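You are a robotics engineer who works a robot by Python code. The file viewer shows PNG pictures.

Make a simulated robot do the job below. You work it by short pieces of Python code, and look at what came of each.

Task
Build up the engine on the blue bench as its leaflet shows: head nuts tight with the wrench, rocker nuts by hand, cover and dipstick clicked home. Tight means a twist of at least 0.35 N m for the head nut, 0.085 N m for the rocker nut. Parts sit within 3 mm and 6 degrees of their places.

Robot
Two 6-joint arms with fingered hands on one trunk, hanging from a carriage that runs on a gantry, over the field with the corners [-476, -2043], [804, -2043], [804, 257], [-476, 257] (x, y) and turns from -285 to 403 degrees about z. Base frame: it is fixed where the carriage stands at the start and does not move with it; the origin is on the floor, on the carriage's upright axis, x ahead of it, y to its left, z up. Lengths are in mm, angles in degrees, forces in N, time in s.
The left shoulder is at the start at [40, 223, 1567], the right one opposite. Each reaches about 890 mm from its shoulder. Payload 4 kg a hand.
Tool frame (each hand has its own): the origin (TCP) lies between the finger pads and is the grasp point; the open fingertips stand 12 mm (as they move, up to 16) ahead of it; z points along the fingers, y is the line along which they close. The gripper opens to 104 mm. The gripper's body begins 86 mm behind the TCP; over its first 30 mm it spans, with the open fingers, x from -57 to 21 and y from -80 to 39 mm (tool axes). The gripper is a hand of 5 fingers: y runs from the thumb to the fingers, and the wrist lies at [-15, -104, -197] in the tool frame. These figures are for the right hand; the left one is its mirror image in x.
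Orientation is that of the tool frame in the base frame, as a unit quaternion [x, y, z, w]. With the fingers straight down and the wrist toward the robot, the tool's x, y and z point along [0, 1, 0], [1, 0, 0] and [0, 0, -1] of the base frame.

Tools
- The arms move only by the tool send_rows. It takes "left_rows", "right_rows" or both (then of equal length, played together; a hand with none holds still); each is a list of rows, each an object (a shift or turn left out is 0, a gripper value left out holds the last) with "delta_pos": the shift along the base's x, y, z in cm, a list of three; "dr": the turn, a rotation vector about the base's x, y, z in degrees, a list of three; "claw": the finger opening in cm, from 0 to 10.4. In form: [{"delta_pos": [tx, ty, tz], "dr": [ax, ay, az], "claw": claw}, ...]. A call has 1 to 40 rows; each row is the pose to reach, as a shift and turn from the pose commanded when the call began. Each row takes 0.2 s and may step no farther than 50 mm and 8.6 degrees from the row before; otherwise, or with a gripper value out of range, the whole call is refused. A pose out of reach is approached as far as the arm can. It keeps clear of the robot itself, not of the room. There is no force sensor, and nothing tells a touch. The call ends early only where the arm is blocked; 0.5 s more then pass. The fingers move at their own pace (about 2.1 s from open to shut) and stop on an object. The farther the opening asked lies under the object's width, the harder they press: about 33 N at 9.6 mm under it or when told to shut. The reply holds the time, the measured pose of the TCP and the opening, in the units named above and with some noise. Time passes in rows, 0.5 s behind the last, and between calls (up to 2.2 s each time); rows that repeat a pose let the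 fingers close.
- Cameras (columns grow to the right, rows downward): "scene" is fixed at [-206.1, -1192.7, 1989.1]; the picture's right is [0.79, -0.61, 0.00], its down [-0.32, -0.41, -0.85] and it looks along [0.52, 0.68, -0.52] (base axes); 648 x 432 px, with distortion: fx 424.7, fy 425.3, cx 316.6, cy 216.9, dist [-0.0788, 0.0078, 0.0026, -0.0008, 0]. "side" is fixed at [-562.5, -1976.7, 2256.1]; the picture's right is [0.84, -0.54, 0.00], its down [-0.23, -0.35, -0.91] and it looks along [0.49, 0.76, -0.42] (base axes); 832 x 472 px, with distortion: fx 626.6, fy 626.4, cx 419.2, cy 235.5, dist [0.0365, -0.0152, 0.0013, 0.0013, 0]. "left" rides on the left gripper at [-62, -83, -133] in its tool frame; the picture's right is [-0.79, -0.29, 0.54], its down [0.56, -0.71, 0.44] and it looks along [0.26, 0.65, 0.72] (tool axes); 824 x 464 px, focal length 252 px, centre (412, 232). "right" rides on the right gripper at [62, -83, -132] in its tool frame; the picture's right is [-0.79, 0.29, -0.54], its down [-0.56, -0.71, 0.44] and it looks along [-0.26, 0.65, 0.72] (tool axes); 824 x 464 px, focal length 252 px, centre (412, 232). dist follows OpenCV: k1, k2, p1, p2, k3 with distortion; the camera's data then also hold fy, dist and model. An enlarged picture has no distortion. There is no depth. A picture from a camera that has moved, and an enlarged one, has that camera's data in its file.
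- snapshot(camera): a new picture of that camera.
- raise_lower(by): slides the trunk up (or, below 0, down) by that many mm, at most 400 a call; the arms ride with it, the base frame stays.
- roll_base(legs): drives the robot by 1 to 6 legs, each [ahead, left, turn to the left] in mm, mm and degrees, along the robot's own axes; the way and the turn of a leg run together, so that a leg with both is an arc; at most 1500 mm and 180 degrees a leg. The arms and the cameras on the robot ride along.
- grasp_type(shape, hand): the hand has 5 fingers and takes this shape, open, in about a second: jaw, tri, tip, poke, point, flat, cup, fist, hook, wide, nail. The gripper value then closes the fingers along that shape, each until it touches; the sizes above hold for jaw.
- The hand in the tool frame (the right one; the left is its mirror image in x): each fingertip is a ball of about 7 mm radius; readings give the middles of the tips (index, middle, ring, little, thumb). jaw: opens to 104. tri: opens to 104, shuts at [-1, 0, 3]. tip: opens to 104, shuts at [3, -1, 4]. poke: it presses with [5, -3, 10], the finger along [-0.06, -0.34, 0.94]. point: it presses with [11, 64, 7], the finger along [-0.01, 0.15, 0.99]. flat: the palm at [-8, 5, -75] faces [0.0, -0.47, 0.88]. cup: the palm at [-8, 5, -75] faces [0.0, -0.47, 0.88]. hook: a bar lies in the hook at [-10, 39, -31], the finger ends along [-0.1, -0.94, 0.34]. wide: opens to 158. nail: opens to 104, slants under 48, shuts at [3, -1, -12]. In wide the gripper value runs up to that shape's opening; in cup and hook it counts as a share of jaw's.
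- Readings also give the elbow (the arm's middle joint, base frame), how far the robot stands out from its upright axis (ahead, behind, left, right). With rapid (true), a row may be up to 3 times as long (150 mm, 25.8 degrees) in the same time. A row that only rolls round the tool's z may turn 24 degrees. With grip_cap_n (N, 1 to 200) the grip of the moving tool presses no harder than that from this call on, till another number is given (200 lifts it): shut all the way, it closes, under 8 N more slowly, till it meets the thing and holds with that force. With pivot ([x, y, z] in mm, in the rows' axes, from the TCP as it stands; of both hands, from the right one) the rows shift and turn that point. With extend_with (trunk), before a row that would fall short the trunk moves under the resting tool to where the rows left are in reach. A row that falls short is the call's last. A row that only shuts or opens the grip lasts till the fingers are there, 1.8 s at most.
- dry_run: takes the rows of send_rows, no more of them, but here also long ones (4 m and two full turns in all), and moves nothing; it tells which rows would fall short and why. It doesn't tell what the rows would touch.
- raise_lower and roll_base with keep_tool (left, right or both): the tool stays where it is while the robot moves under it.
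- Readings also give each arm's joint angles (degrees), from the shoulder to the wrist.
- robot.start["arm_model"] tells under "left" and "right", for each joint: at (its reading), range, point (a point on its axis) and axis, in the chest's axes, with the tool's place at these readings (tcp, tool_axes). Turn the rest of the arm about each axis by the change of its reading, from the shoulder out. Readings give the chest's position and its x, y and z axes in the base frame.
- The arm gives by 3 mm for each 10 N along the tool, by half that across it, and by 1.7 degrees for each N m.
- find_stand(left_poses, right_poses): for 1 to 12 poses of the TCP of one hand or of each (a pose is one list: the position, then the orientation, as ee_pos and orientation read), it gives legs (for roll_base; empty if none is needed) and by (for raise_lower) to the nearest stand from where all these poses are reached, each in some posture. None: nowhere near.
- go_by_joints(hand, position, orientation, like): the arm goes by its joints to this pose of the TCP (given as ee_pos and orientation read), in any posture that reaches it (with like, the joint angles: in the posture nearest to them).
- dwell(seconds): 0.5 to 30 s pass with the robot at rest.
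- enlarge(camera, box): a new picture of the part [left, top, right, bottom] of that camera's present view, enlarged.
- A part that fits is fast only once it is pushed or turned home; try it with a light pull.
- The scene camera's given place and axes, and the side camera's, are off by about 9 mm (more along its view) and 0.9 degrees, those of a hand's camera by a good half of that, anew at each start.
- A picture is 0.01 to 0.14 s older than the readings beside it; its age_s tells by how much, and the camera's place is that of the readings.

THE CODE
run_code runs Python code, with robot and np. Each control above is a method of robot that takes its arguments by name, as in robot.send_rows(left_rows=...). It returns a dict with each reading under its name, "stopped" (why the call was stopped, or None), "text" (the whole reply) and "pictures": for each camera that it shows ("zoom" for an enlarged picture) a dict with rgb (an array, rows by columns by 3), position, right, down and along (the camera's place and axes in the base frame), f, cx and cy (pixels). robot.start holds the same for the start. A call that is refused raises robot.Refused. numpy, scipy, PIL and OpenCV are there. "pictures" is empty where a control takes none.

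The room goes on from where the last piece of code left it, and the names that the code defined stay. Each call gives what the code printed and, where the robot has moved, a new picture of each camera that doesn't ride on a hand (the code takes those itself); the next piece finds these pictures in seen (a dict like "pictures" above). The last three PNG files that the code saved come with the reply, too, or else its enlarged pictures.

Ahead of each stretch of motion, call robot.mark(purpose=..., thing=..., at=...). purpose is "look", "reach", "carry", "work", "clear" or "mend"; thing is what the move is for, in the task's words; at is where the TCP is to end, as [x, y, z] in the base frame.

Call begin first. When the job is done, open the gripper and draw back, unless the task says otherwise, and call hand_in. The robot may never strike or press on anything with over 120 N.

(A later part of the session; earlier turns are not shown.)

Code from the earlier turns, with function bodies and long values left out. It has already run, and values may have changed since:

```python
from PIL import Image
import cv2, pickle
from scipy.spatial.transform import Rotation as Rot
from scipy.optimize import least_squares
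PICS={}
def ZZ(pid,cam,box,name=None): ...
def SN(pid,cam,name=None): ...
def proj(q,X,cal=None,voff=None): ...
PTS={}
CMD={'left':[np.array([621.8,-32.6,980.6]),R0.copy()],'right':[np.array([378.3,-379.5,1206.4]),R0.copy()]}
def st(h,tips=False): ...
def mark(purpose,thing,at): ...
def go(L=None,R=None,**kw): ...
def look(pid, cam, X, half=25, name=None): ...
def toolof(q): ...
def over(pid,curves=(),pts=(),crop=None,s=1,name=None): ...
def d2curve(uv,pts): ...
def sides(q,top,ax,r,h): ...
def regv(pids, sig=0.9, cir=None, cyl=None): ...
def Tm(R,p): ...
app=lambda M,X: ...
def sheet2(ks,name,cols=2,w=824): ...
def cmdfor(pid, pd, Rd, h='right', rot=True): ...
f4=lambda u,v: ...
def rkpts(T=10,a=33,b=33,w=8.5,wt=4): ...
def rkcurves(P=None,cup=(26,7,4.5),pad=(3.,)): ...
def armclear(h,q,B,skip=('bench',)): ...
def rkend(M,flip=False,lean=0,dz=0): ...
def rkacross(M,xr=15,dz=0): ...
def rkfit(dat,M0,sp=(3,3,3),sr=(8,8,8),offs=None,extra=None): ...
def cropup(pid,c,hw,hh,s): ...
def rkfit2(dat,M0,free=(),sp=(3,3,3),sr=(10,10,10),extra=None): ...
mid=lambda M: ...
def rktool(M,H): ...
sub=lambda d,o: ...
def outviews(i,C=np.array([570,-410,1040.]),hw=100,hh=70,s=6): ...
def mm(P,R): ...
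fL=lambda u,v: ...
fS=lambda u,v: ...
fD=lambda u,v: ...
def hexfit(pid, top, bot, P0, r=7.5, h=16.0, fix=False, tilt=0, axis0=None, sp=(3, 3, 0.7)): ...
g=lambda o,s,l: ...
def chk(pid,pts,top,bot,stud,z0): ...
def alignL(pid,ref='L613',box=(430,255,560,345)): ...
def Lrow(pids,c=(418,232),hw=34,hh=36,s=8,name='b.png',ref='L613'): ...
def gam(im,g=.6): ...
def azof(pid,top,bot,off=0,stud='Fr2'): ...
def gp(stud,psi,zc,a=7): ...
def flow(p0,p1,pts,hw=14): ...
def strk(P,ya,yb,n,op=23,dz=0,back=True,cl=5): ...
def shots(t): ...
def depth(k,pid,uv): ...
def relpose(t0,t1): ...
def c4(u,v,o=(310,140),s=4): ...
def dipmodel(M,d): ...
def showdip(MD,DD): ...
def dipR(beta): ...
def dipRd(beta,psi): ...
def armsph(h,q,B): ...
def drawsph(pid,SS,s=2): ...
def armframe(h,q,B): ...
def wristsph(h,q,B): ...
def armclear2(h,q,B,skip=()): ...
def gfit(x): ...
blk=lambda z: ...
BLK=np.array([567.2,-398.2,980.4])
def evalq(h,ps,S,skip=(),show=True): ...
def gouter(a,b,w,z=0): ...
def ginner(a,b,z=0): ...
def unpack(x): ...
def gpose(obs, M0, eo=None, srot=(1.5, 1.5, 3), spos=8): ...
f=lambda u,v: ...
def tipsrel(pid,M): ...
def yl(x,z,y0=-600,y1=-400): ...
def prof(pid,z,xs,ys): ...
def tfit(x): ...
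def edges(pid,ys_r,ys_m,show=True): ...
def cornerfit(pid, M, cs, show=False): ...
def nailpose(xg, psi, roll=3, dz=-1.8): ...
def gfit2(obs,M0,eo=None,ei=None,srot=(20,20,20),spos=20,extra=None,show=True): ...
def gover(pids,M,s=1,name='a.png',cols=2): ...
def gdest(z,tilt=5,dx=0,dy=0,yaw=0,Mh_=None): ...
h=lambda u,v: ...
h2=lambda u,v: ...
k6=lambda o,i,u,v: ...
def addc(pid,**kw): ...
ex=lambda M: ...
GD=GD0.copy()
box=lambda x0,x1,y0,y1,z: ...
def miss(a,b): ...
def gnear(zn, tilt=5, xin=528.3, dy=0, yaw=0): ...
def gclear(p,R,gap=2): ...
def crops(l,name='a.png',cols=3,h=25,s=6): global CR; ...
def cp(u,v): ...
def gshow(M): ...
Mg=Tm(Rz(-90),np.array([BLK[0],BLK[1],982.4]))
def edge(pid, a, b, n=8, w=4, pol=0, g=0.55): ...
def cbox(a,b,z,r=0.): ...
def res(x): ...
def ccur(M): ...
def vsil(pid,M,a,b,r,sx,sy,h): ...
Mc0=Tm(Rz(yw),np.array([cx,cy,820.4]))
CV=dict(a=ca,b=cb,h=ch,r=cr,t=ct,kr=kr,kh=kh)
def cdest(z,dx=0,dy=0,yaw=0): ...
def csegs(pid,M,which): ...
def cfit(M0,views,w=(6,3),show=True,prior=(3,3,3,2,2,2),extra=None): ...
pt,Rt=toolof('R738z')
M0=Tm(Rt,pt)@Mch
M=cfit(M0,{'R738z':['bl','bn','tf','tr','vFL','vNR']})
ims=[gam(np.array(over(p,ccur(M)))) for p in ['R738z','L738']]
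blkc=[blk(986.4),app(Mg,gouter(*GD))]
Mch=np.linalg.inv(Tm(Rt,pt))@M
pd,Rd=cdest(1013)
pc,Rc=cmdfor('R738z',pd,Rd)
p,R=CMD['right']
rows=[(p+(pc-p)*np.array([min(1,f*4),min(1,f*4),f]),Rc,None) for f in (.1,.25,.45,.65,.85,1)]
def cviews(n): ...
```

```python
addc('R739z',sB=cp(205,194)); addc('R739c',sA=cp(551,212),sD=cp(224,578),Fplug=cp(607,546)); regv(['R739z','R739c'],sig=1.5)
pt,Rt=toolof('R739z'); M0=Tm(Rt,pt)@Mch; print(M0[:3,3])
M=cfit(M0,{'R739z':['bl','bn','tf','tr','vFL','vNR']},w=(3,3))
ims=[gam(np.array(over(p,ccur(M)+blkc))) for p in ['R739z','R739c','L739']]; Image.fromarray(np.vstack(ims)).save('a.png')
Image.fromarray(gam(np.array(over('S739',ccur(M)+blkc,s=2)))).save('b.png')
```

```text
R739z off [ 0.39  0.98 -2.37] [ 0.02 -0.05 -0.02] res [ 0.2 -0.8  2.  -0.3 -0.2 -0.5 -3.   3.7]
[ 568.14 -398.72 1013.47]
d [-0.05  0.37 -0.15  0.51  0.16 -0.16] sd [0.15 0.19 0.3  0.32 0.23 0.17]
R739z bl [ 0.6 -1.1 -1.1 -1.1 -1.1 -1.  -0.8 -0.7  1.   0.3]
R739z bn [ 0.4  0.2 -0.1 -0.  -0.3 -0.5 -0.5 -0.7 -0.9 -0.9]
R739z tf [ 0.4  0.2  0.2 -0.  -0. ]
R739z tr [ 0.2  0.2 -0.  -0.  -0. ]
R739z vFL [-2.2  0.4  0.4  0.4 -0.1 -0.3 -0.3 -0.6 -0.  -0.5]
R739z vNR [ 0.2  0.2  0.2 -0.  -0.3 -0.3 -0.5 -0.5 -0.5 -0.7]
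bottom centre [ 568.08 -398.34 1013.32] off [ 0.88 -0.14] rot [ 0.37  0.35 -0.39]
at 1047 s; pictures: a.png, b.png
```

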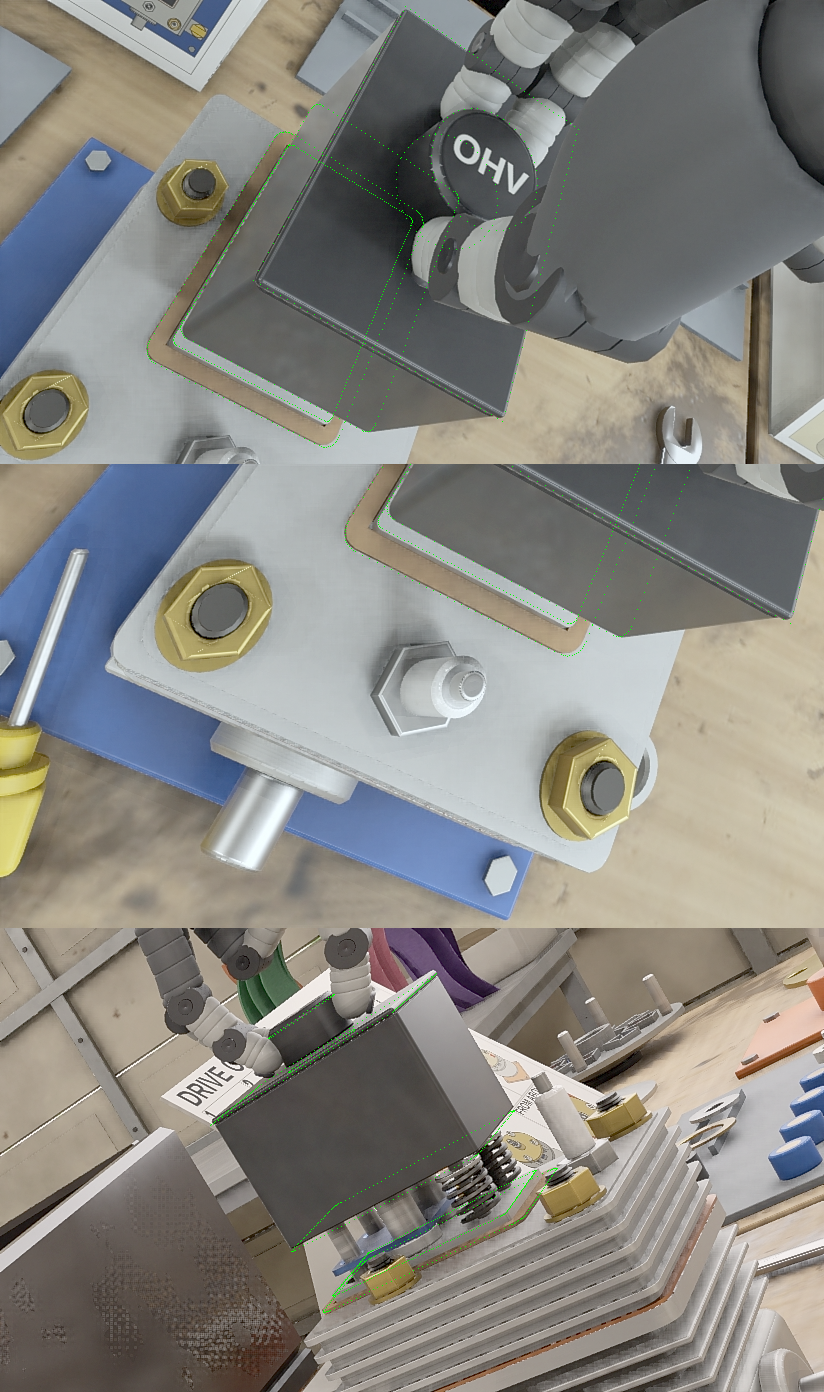

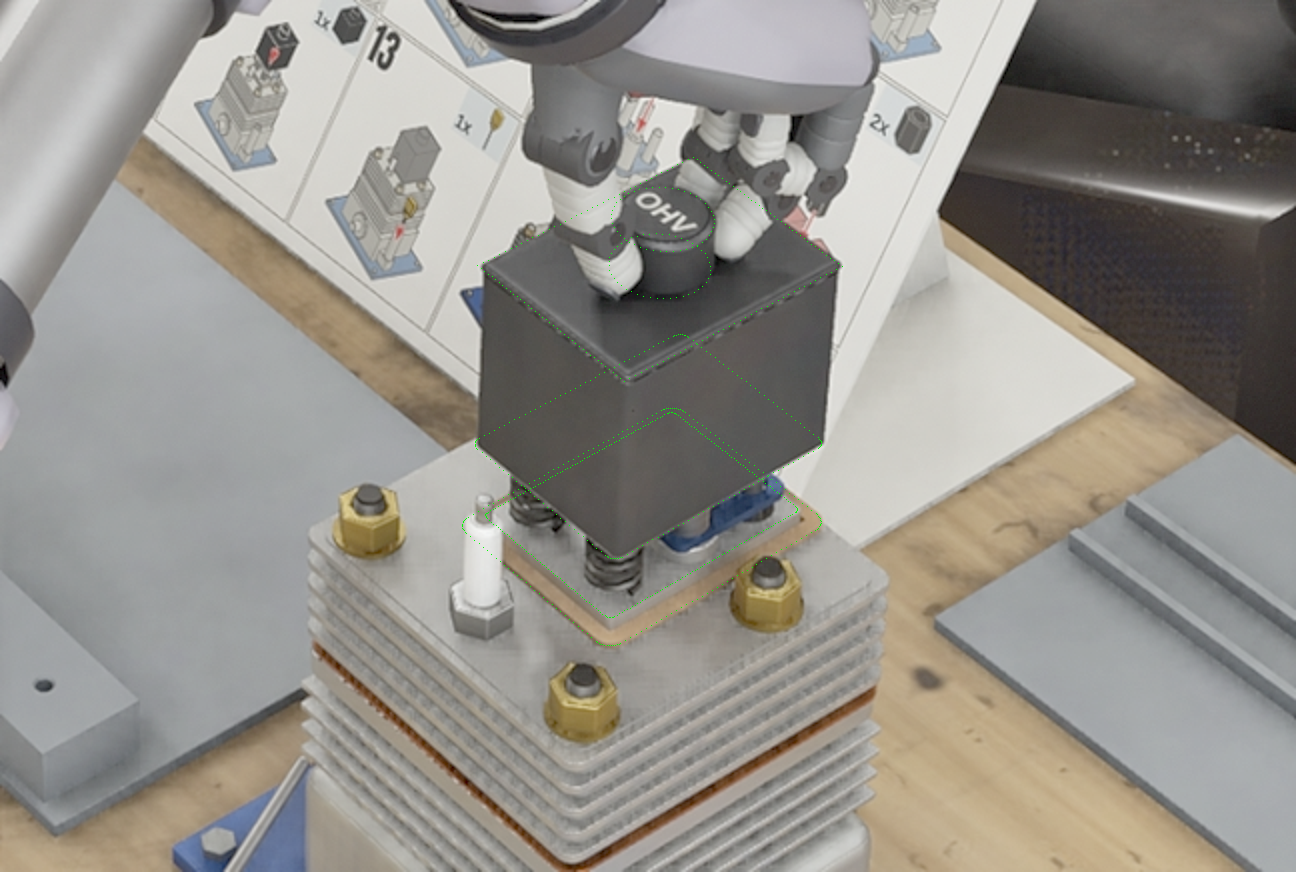

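```python
pd,Rd=cdest(989.5); pc,Rc=cmdfor('R739z',pd,Rd); p,R=CMD['right']; print(pc-p,np.degrees(Rot.from_matrix(Rc@R.T).as_rotvec()))
rows=[(p+(pc-p)*np.array([min(1,f*4),min(1,f*4),f]),Rc,None) for f in (.2,.45,.7,.9,1)]
r=go(R=rows); cviews(740)
```

```text
[ -1.19   0.33 -23.97] [ 0.14 -0.19  0.24]
right t 1048.9 pos [ 569.  -400.  1070.6] yaw 1.6 err [ 0.8  -0.47  0.01] [-0.17  0.34  0.08] gap 19.8 q [-12, 20, 0, 121, 10, -71, 19]
R740z [193 116]
R740c [175  99]
R740c [588 301]
R740c [444 188]
at 1049 s; pictures: scene, side, b.png, a.png
```

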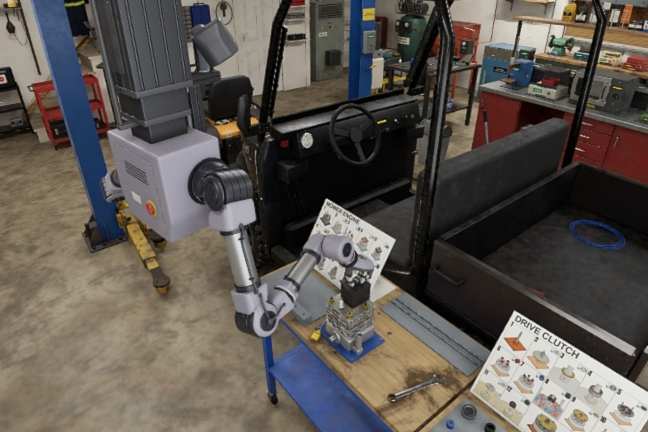

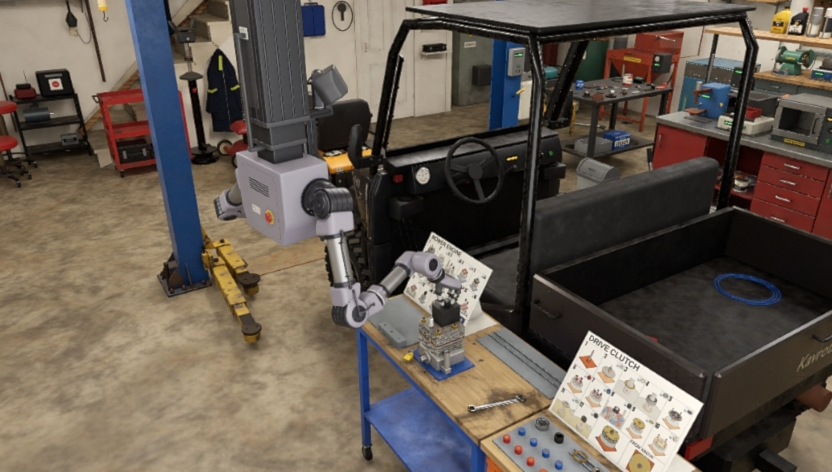

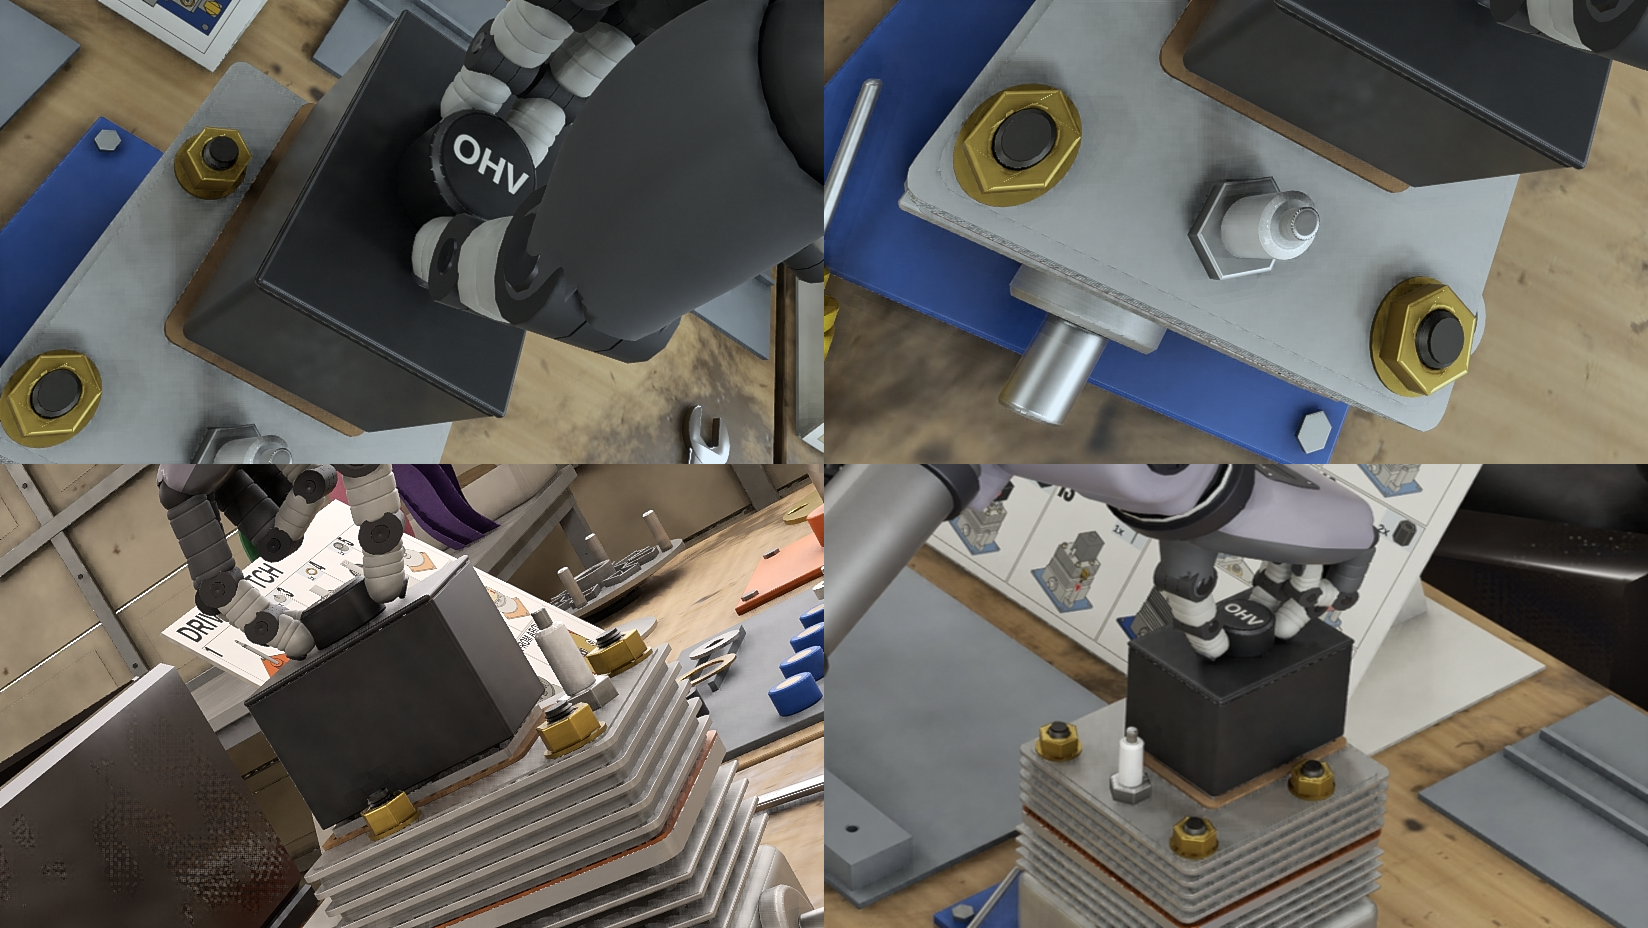

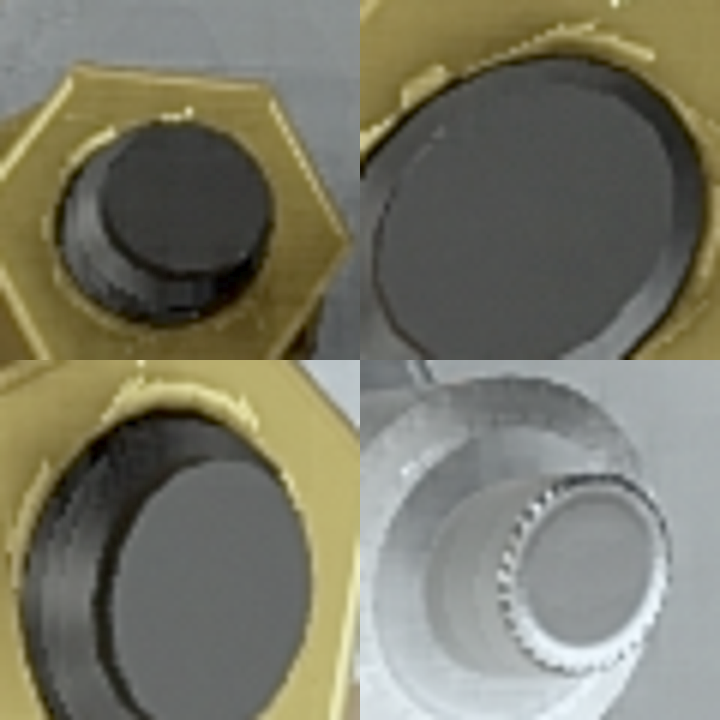

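```python
addc('R740z',sB=cp(186,198)); addc('R740c',sA=cp(525,230),sD=cp(210,598),Fplug=cp(587,571)); regv(['R740z','R740c'],sig=1.5)
pt,Rt=toolof('R740z'); M0=Tm(Rt,pt)@Mch; print(M0[:3,3])
M=cfit(M0,{'R740z':['bl','bn','tf','tr','vFL','vNR']},w=(3,3))
look('L740b','left',[560,-370,990],half=20)
ims=[gam(np.array(over(p,ccur(M)+blkc))) for p in ['R740z','R740c','L740b']]; Image.fromarray(np.vstack(ims)).save('a.png')
```

```text
R740z off [ 1.08  0.47 -2.28] [ 0.01 -0.07 -0.01] res [ 0.1 -0.7  1.7 -0.3  0.  -0.6 -3.5  3.6]
[ 566.77 -399.36  988.9 ]
d [ 0.05 -0.11  0.    0.03  0.03  0.01] sd [0.11 0.1  0.26 0.26 0.21 0.16]
R740z bl [ 0.2  0.2 -0.  -0.  -0.   0.  -0.2 -0.7  0.8 -0.2]
R740z bn [ 0.2 -0.  -0.   0.  -0.2  0.  -0.2 -0.2 -0.2 -0.2]
R740z tf [-0. -0. -0. -0. -0.]
R740z tr [-0.7 -0.7 -1.   1.3  1.1]
R740z vFL [-2.4  0.1 -0.2 -0.2  0.   0.   0.3 -0.   0.5  0.2]
R740z vNR [ 0.3  0.3 -0.  -0.  -0.  -0.3 -0.3 -0.3 -0.3 -0.6]
bottom centre [ 566.82 -399.47  988.9 ] off [-0.38 -1.27] rot [-0.05  0.3   0.23]
at 1049 s; pictures: a.png
```

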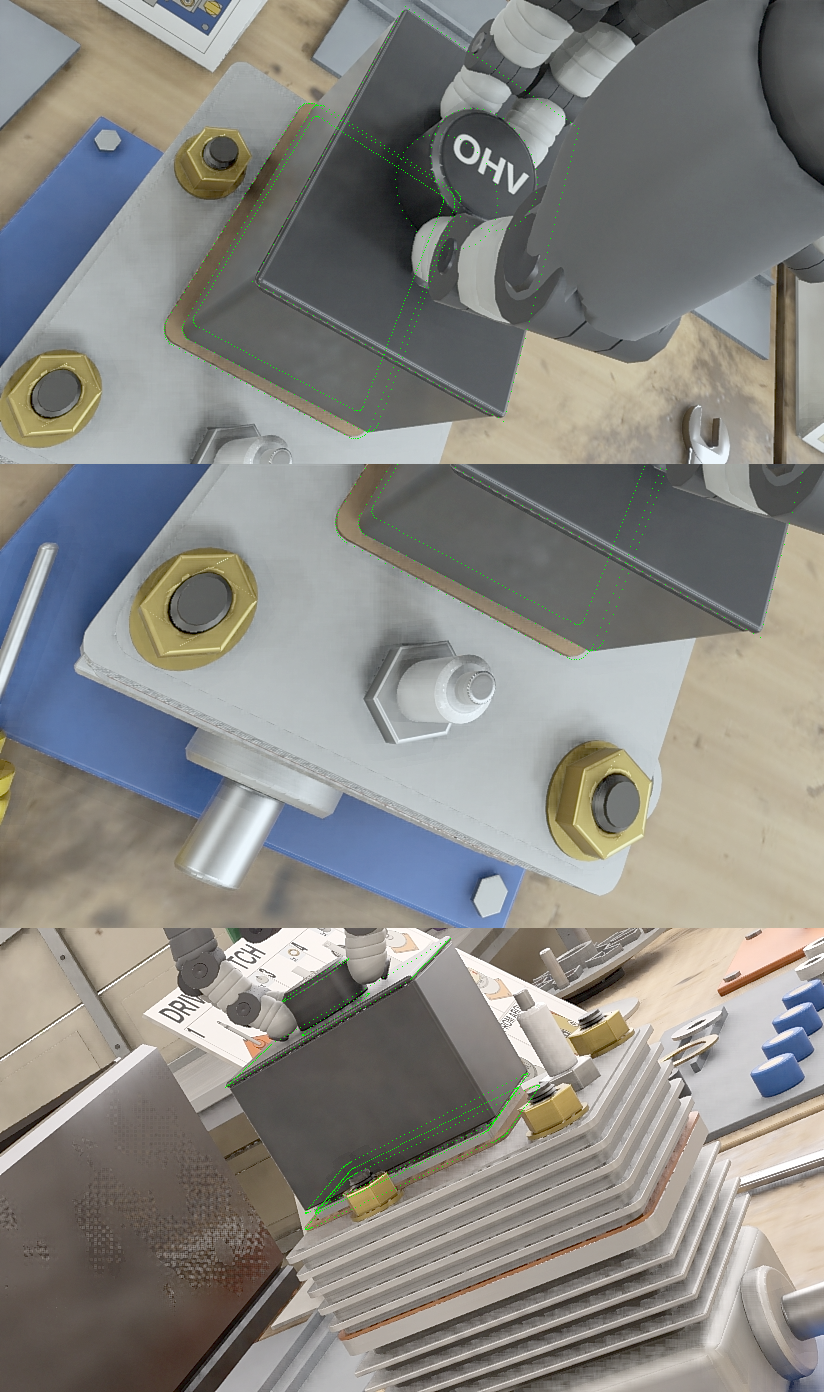

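```python
p,R=CMD['right']; d=np.array([.3,1.4,0])
rows=[(p+d+[0,0,dz],R,None) for dz in (-.3,-1.5,-3.5,-5.5,-7.5)]
r=go(R=rows); st('right',True); cviews(741)
```

```text
right t 1050.2 pos [ 569.7 -397.7 1064.1] yaw 1.6 err [1.2  0.43 1.01] [-0.17  0.34  0.08] gap 19.8 q [-12, 19, 0, 120, 9, -70, 18]
right t 1050.2 pos [ 569.7 -397.7 1064.1] yaw 1.6 err [1.2  0.43 1.01] [-0.17  0.34  0.08] gap 19.8 q [-12, 19, 0, 120, 9, -70, 18]
   tips [[6.8, 17.3, 4.1], [-9.9, 15.7, 3.4], [-27.0, -4.8, -65.8], [-42.9, -7.4, -71.0], [-0.2, -20.4, 2.7]]
R741z [201 122]
R741c [170  95]
R741c [595 301]
R741c [450 189]
at 1050 s; pictures: scene, side, b.png, a.png
```

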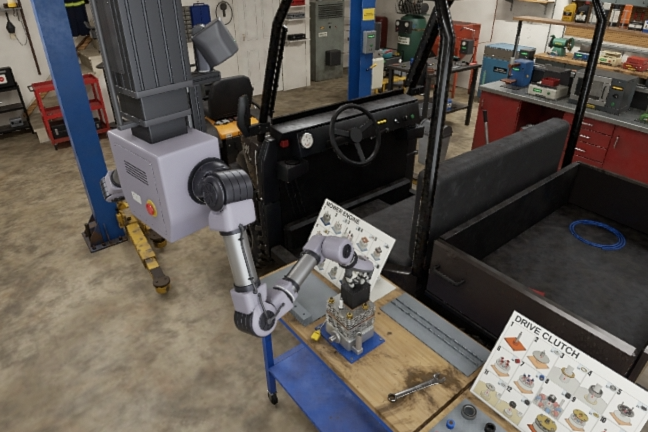

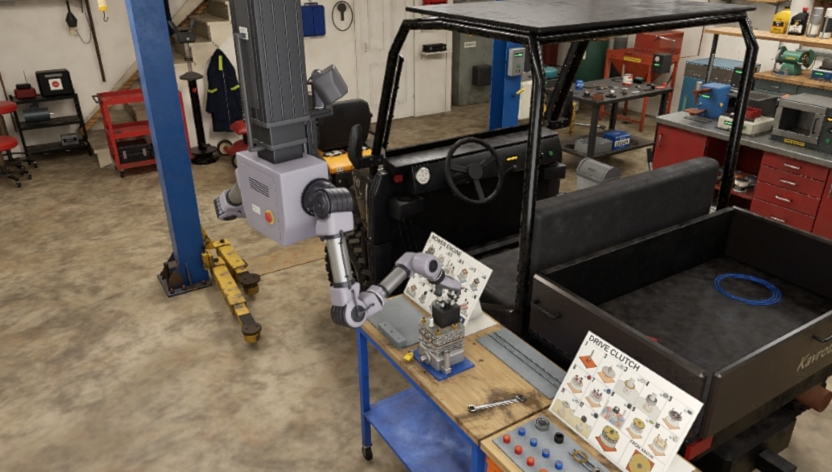

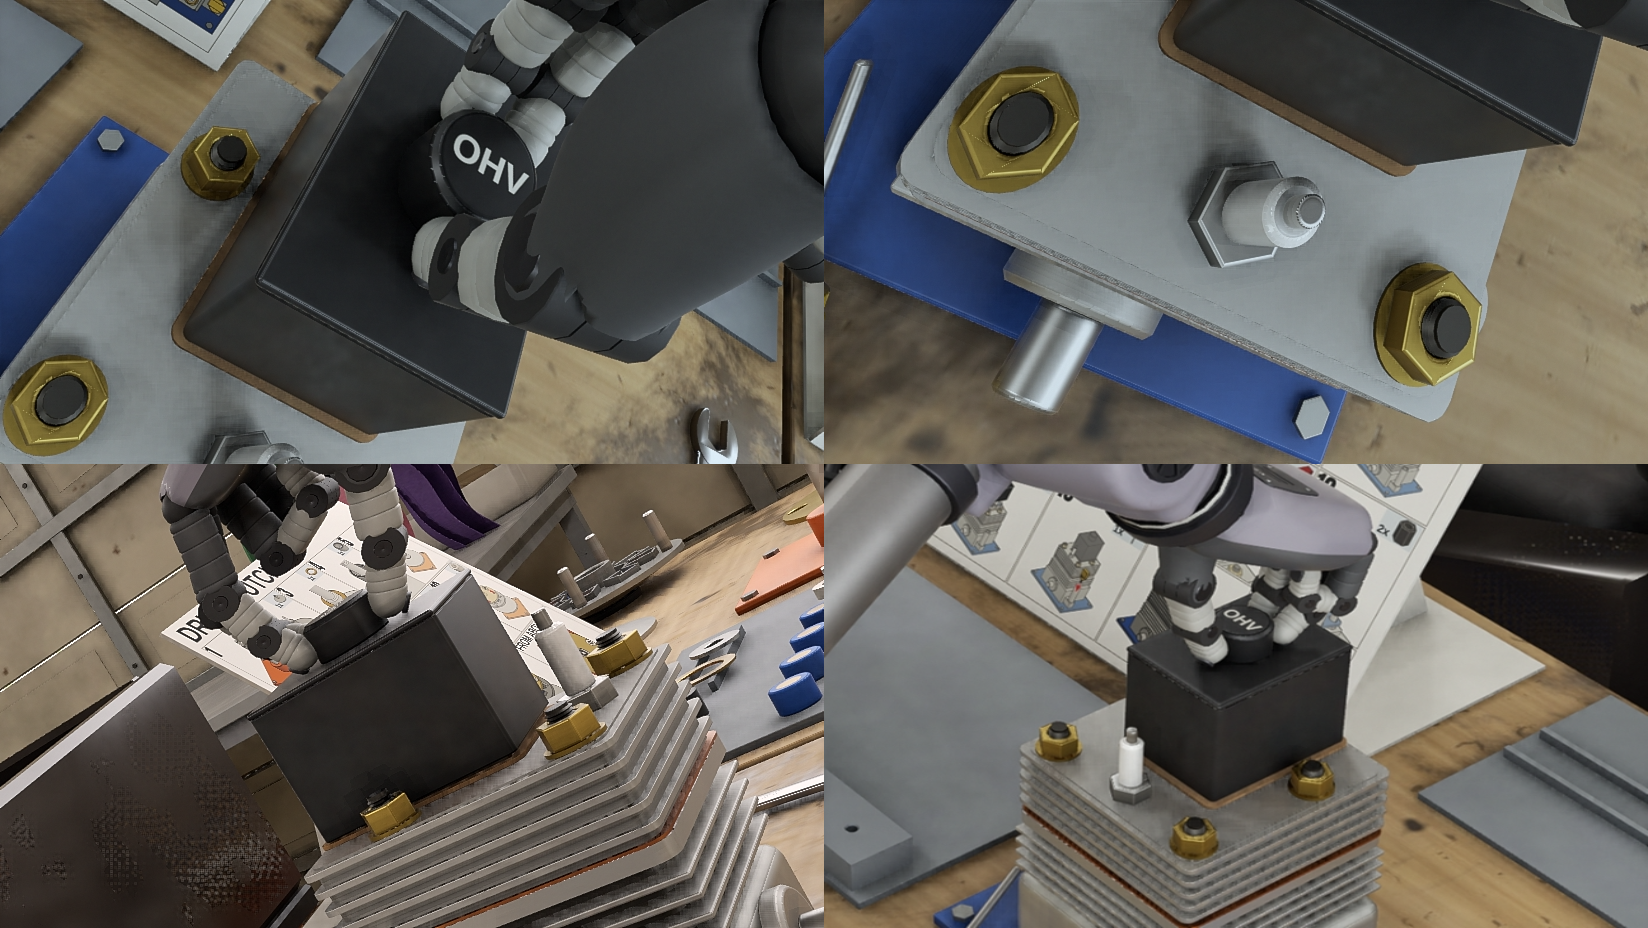

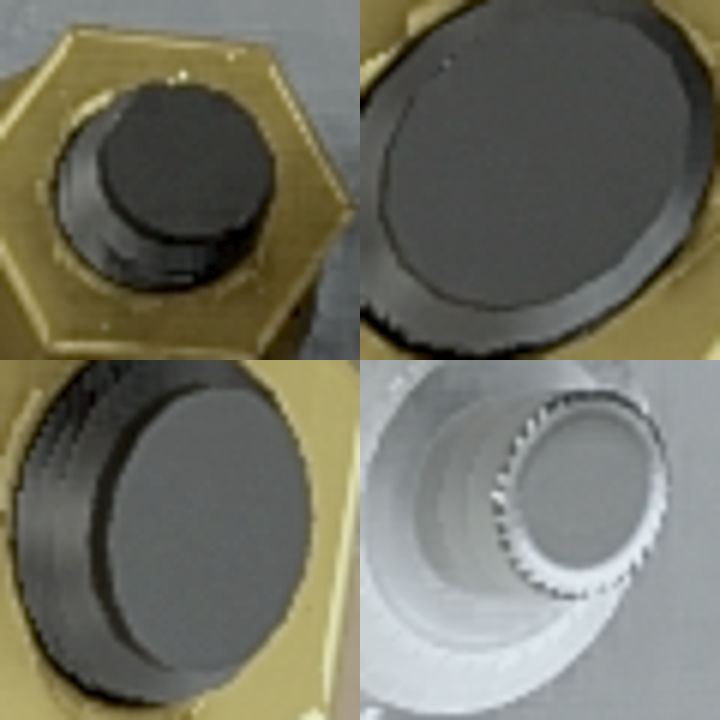

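```python
addc('R741z',sB=cp(186,162)); addc('R741c',sA=cp(535,158),sD=cp(208,528),Fplug=cp(584,491)); regv(['R741z','R741c'],sig=1.5)
pt,Rt=toolof('R741z'); M0=Tm(Rt,pt)@Mch; print(pt,M0[:3,3])
M=cfit(M0,{'R741z':['bl','bn','tf','tr','vFL','vNR']},w=(3,3)); Mc1=M.copy()
look('L741b','left',[560,-370,1010],half=20); look('S741b','scene',[560,-420,1000],half=20)
Image.fromarray(gam(cv2.resize(PICS['L741b']['rgb'],None,fx=2,fy=2,interpolation=cv2.INTER_CUBIC))).save('a.png')
Image.fromarray(gam(cv2.resize(PICS['S741b']['rgb'],None,fx=2,fy=2,interpolation=cv2.INTER_CUBIC))).save('b.png')
```

```text
R741z off [-0.64 -0.43 -2.02] [ 0.   -0.04 -0.04] res [ 0.3 -1.   2.  -0.2 -0.1 -0.3 -3.1  3.4]
[ 569.19 -398.64 1062.47] [ 568.01 -397.63  983.24]
d [-0.39 -0.68  0.13 -0.53  0.25 -0.26] sd [0.11 0.12 0.28 0.25 0.19 0.15]
R741z bl [ 0.3  0.3  0.1  0.1 -0.2 -0.2  1.8  0.5 -0.7  0.8]
R741z bn [ 0.3  0.2  0.2 -0.  -0.  -0.  -0.  -0.  -0.  -0.3]
R741z tf [-0.2 -0.2 -0.2 -0.2  0.1]
R741z tr [-0.3 -0.3 -0.5 -0.5  1.7]
R741z vFL [-2.6 -0.3 -0.2 -0.2  0.1  0.1  1.9  0.4  0.7  0.5]
R741z vNR [ 0.2 -0.   0.   0.   0.1  0.1 -0.1 -0.1 -0.1 -0.3]
bottom centre [ 567.62 -398.31  983.37] off [ 0.42 -0.11] rot [-0.68  0.43 -0.01]
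at 1050 s; pictures: a.png, b.png
```

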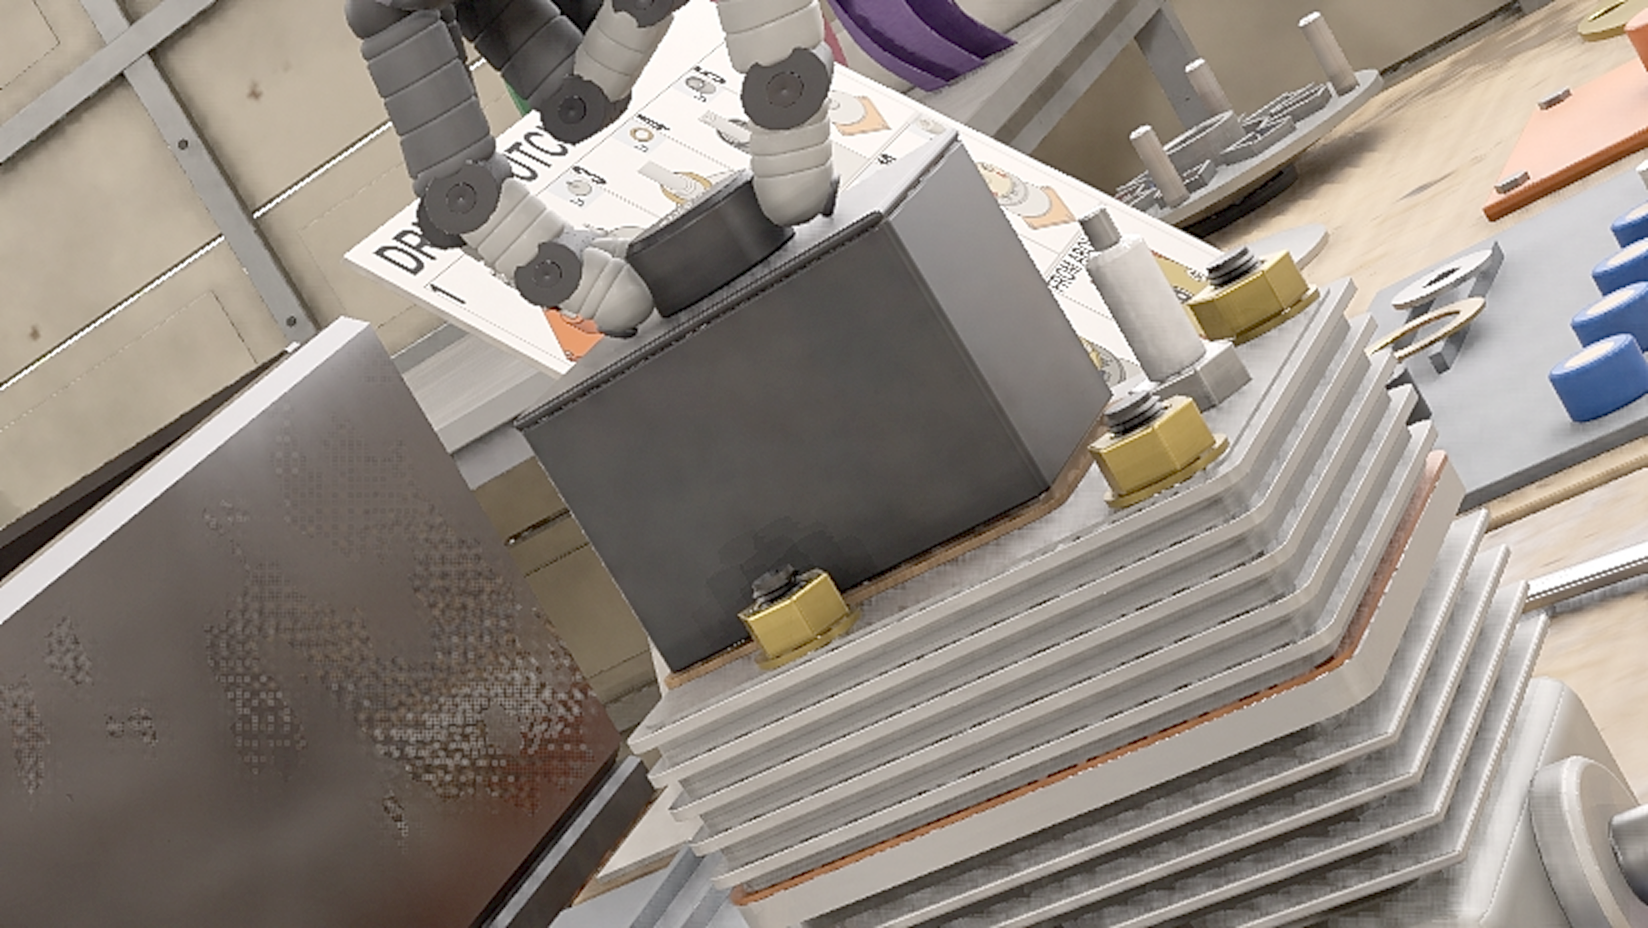

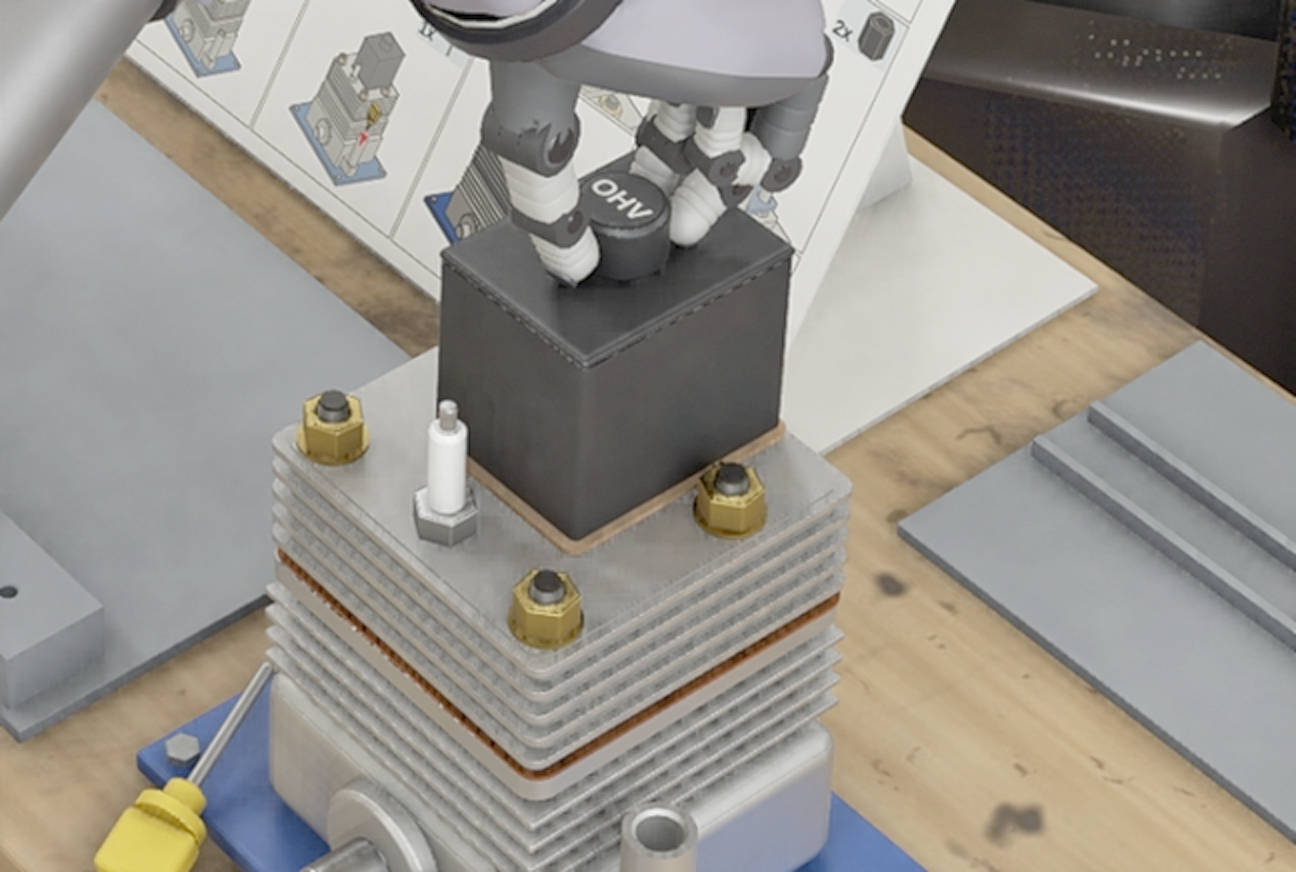

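```python
p,R=CMD['right']; pC0=p.copy()
mark('work','cover',p+[0,0,-2])
rows=[(p+[0,0,dz],R,None) for dz in (-2,-4,-6,-8,-10)]
r=go(R=rows); st('right',True); cviews(742)
look('L742b','left',[560,-370,1010],half=20)
Image.fromarray(gam(np.vstack([PICS['L741b']['rgb'],PICS['L742b']['rgb']]))).resize((1236,1392),Image.BICUBIC).save('c.png')
```

```text
right t 1051.5 pos [ 569.8 -399.4 1061.9] yaw 1.7 err [ 1.3  -1.27  8.81] [-0.26  0.42  0.17] gap 20.3 q [-12, 19, 0, 120, 9, -70, 18]
right t 1051.5 pos [ 569.8 -399.4 1061.9] yaw 1.7 err [ 1.3  -1.27  8.81] [-0.26  0.42  0.17] gap 20.3 q [-12, 19, 0, 120, 9, -70, 18]
   tips [[6.8, 17.1, 3.4], [-9.1, 14.4, 3.0], [-27.0, -4.8, -65.8], [-42.9, -7.4, -71.0], [-0.4, -21.1, 3.4]]
R742z [202 116]
R742c [168  96]
R742c [596 304]
R742c [450 190]
at 1052 s; pictures: scene, side, b.png, a.png, c.png
```

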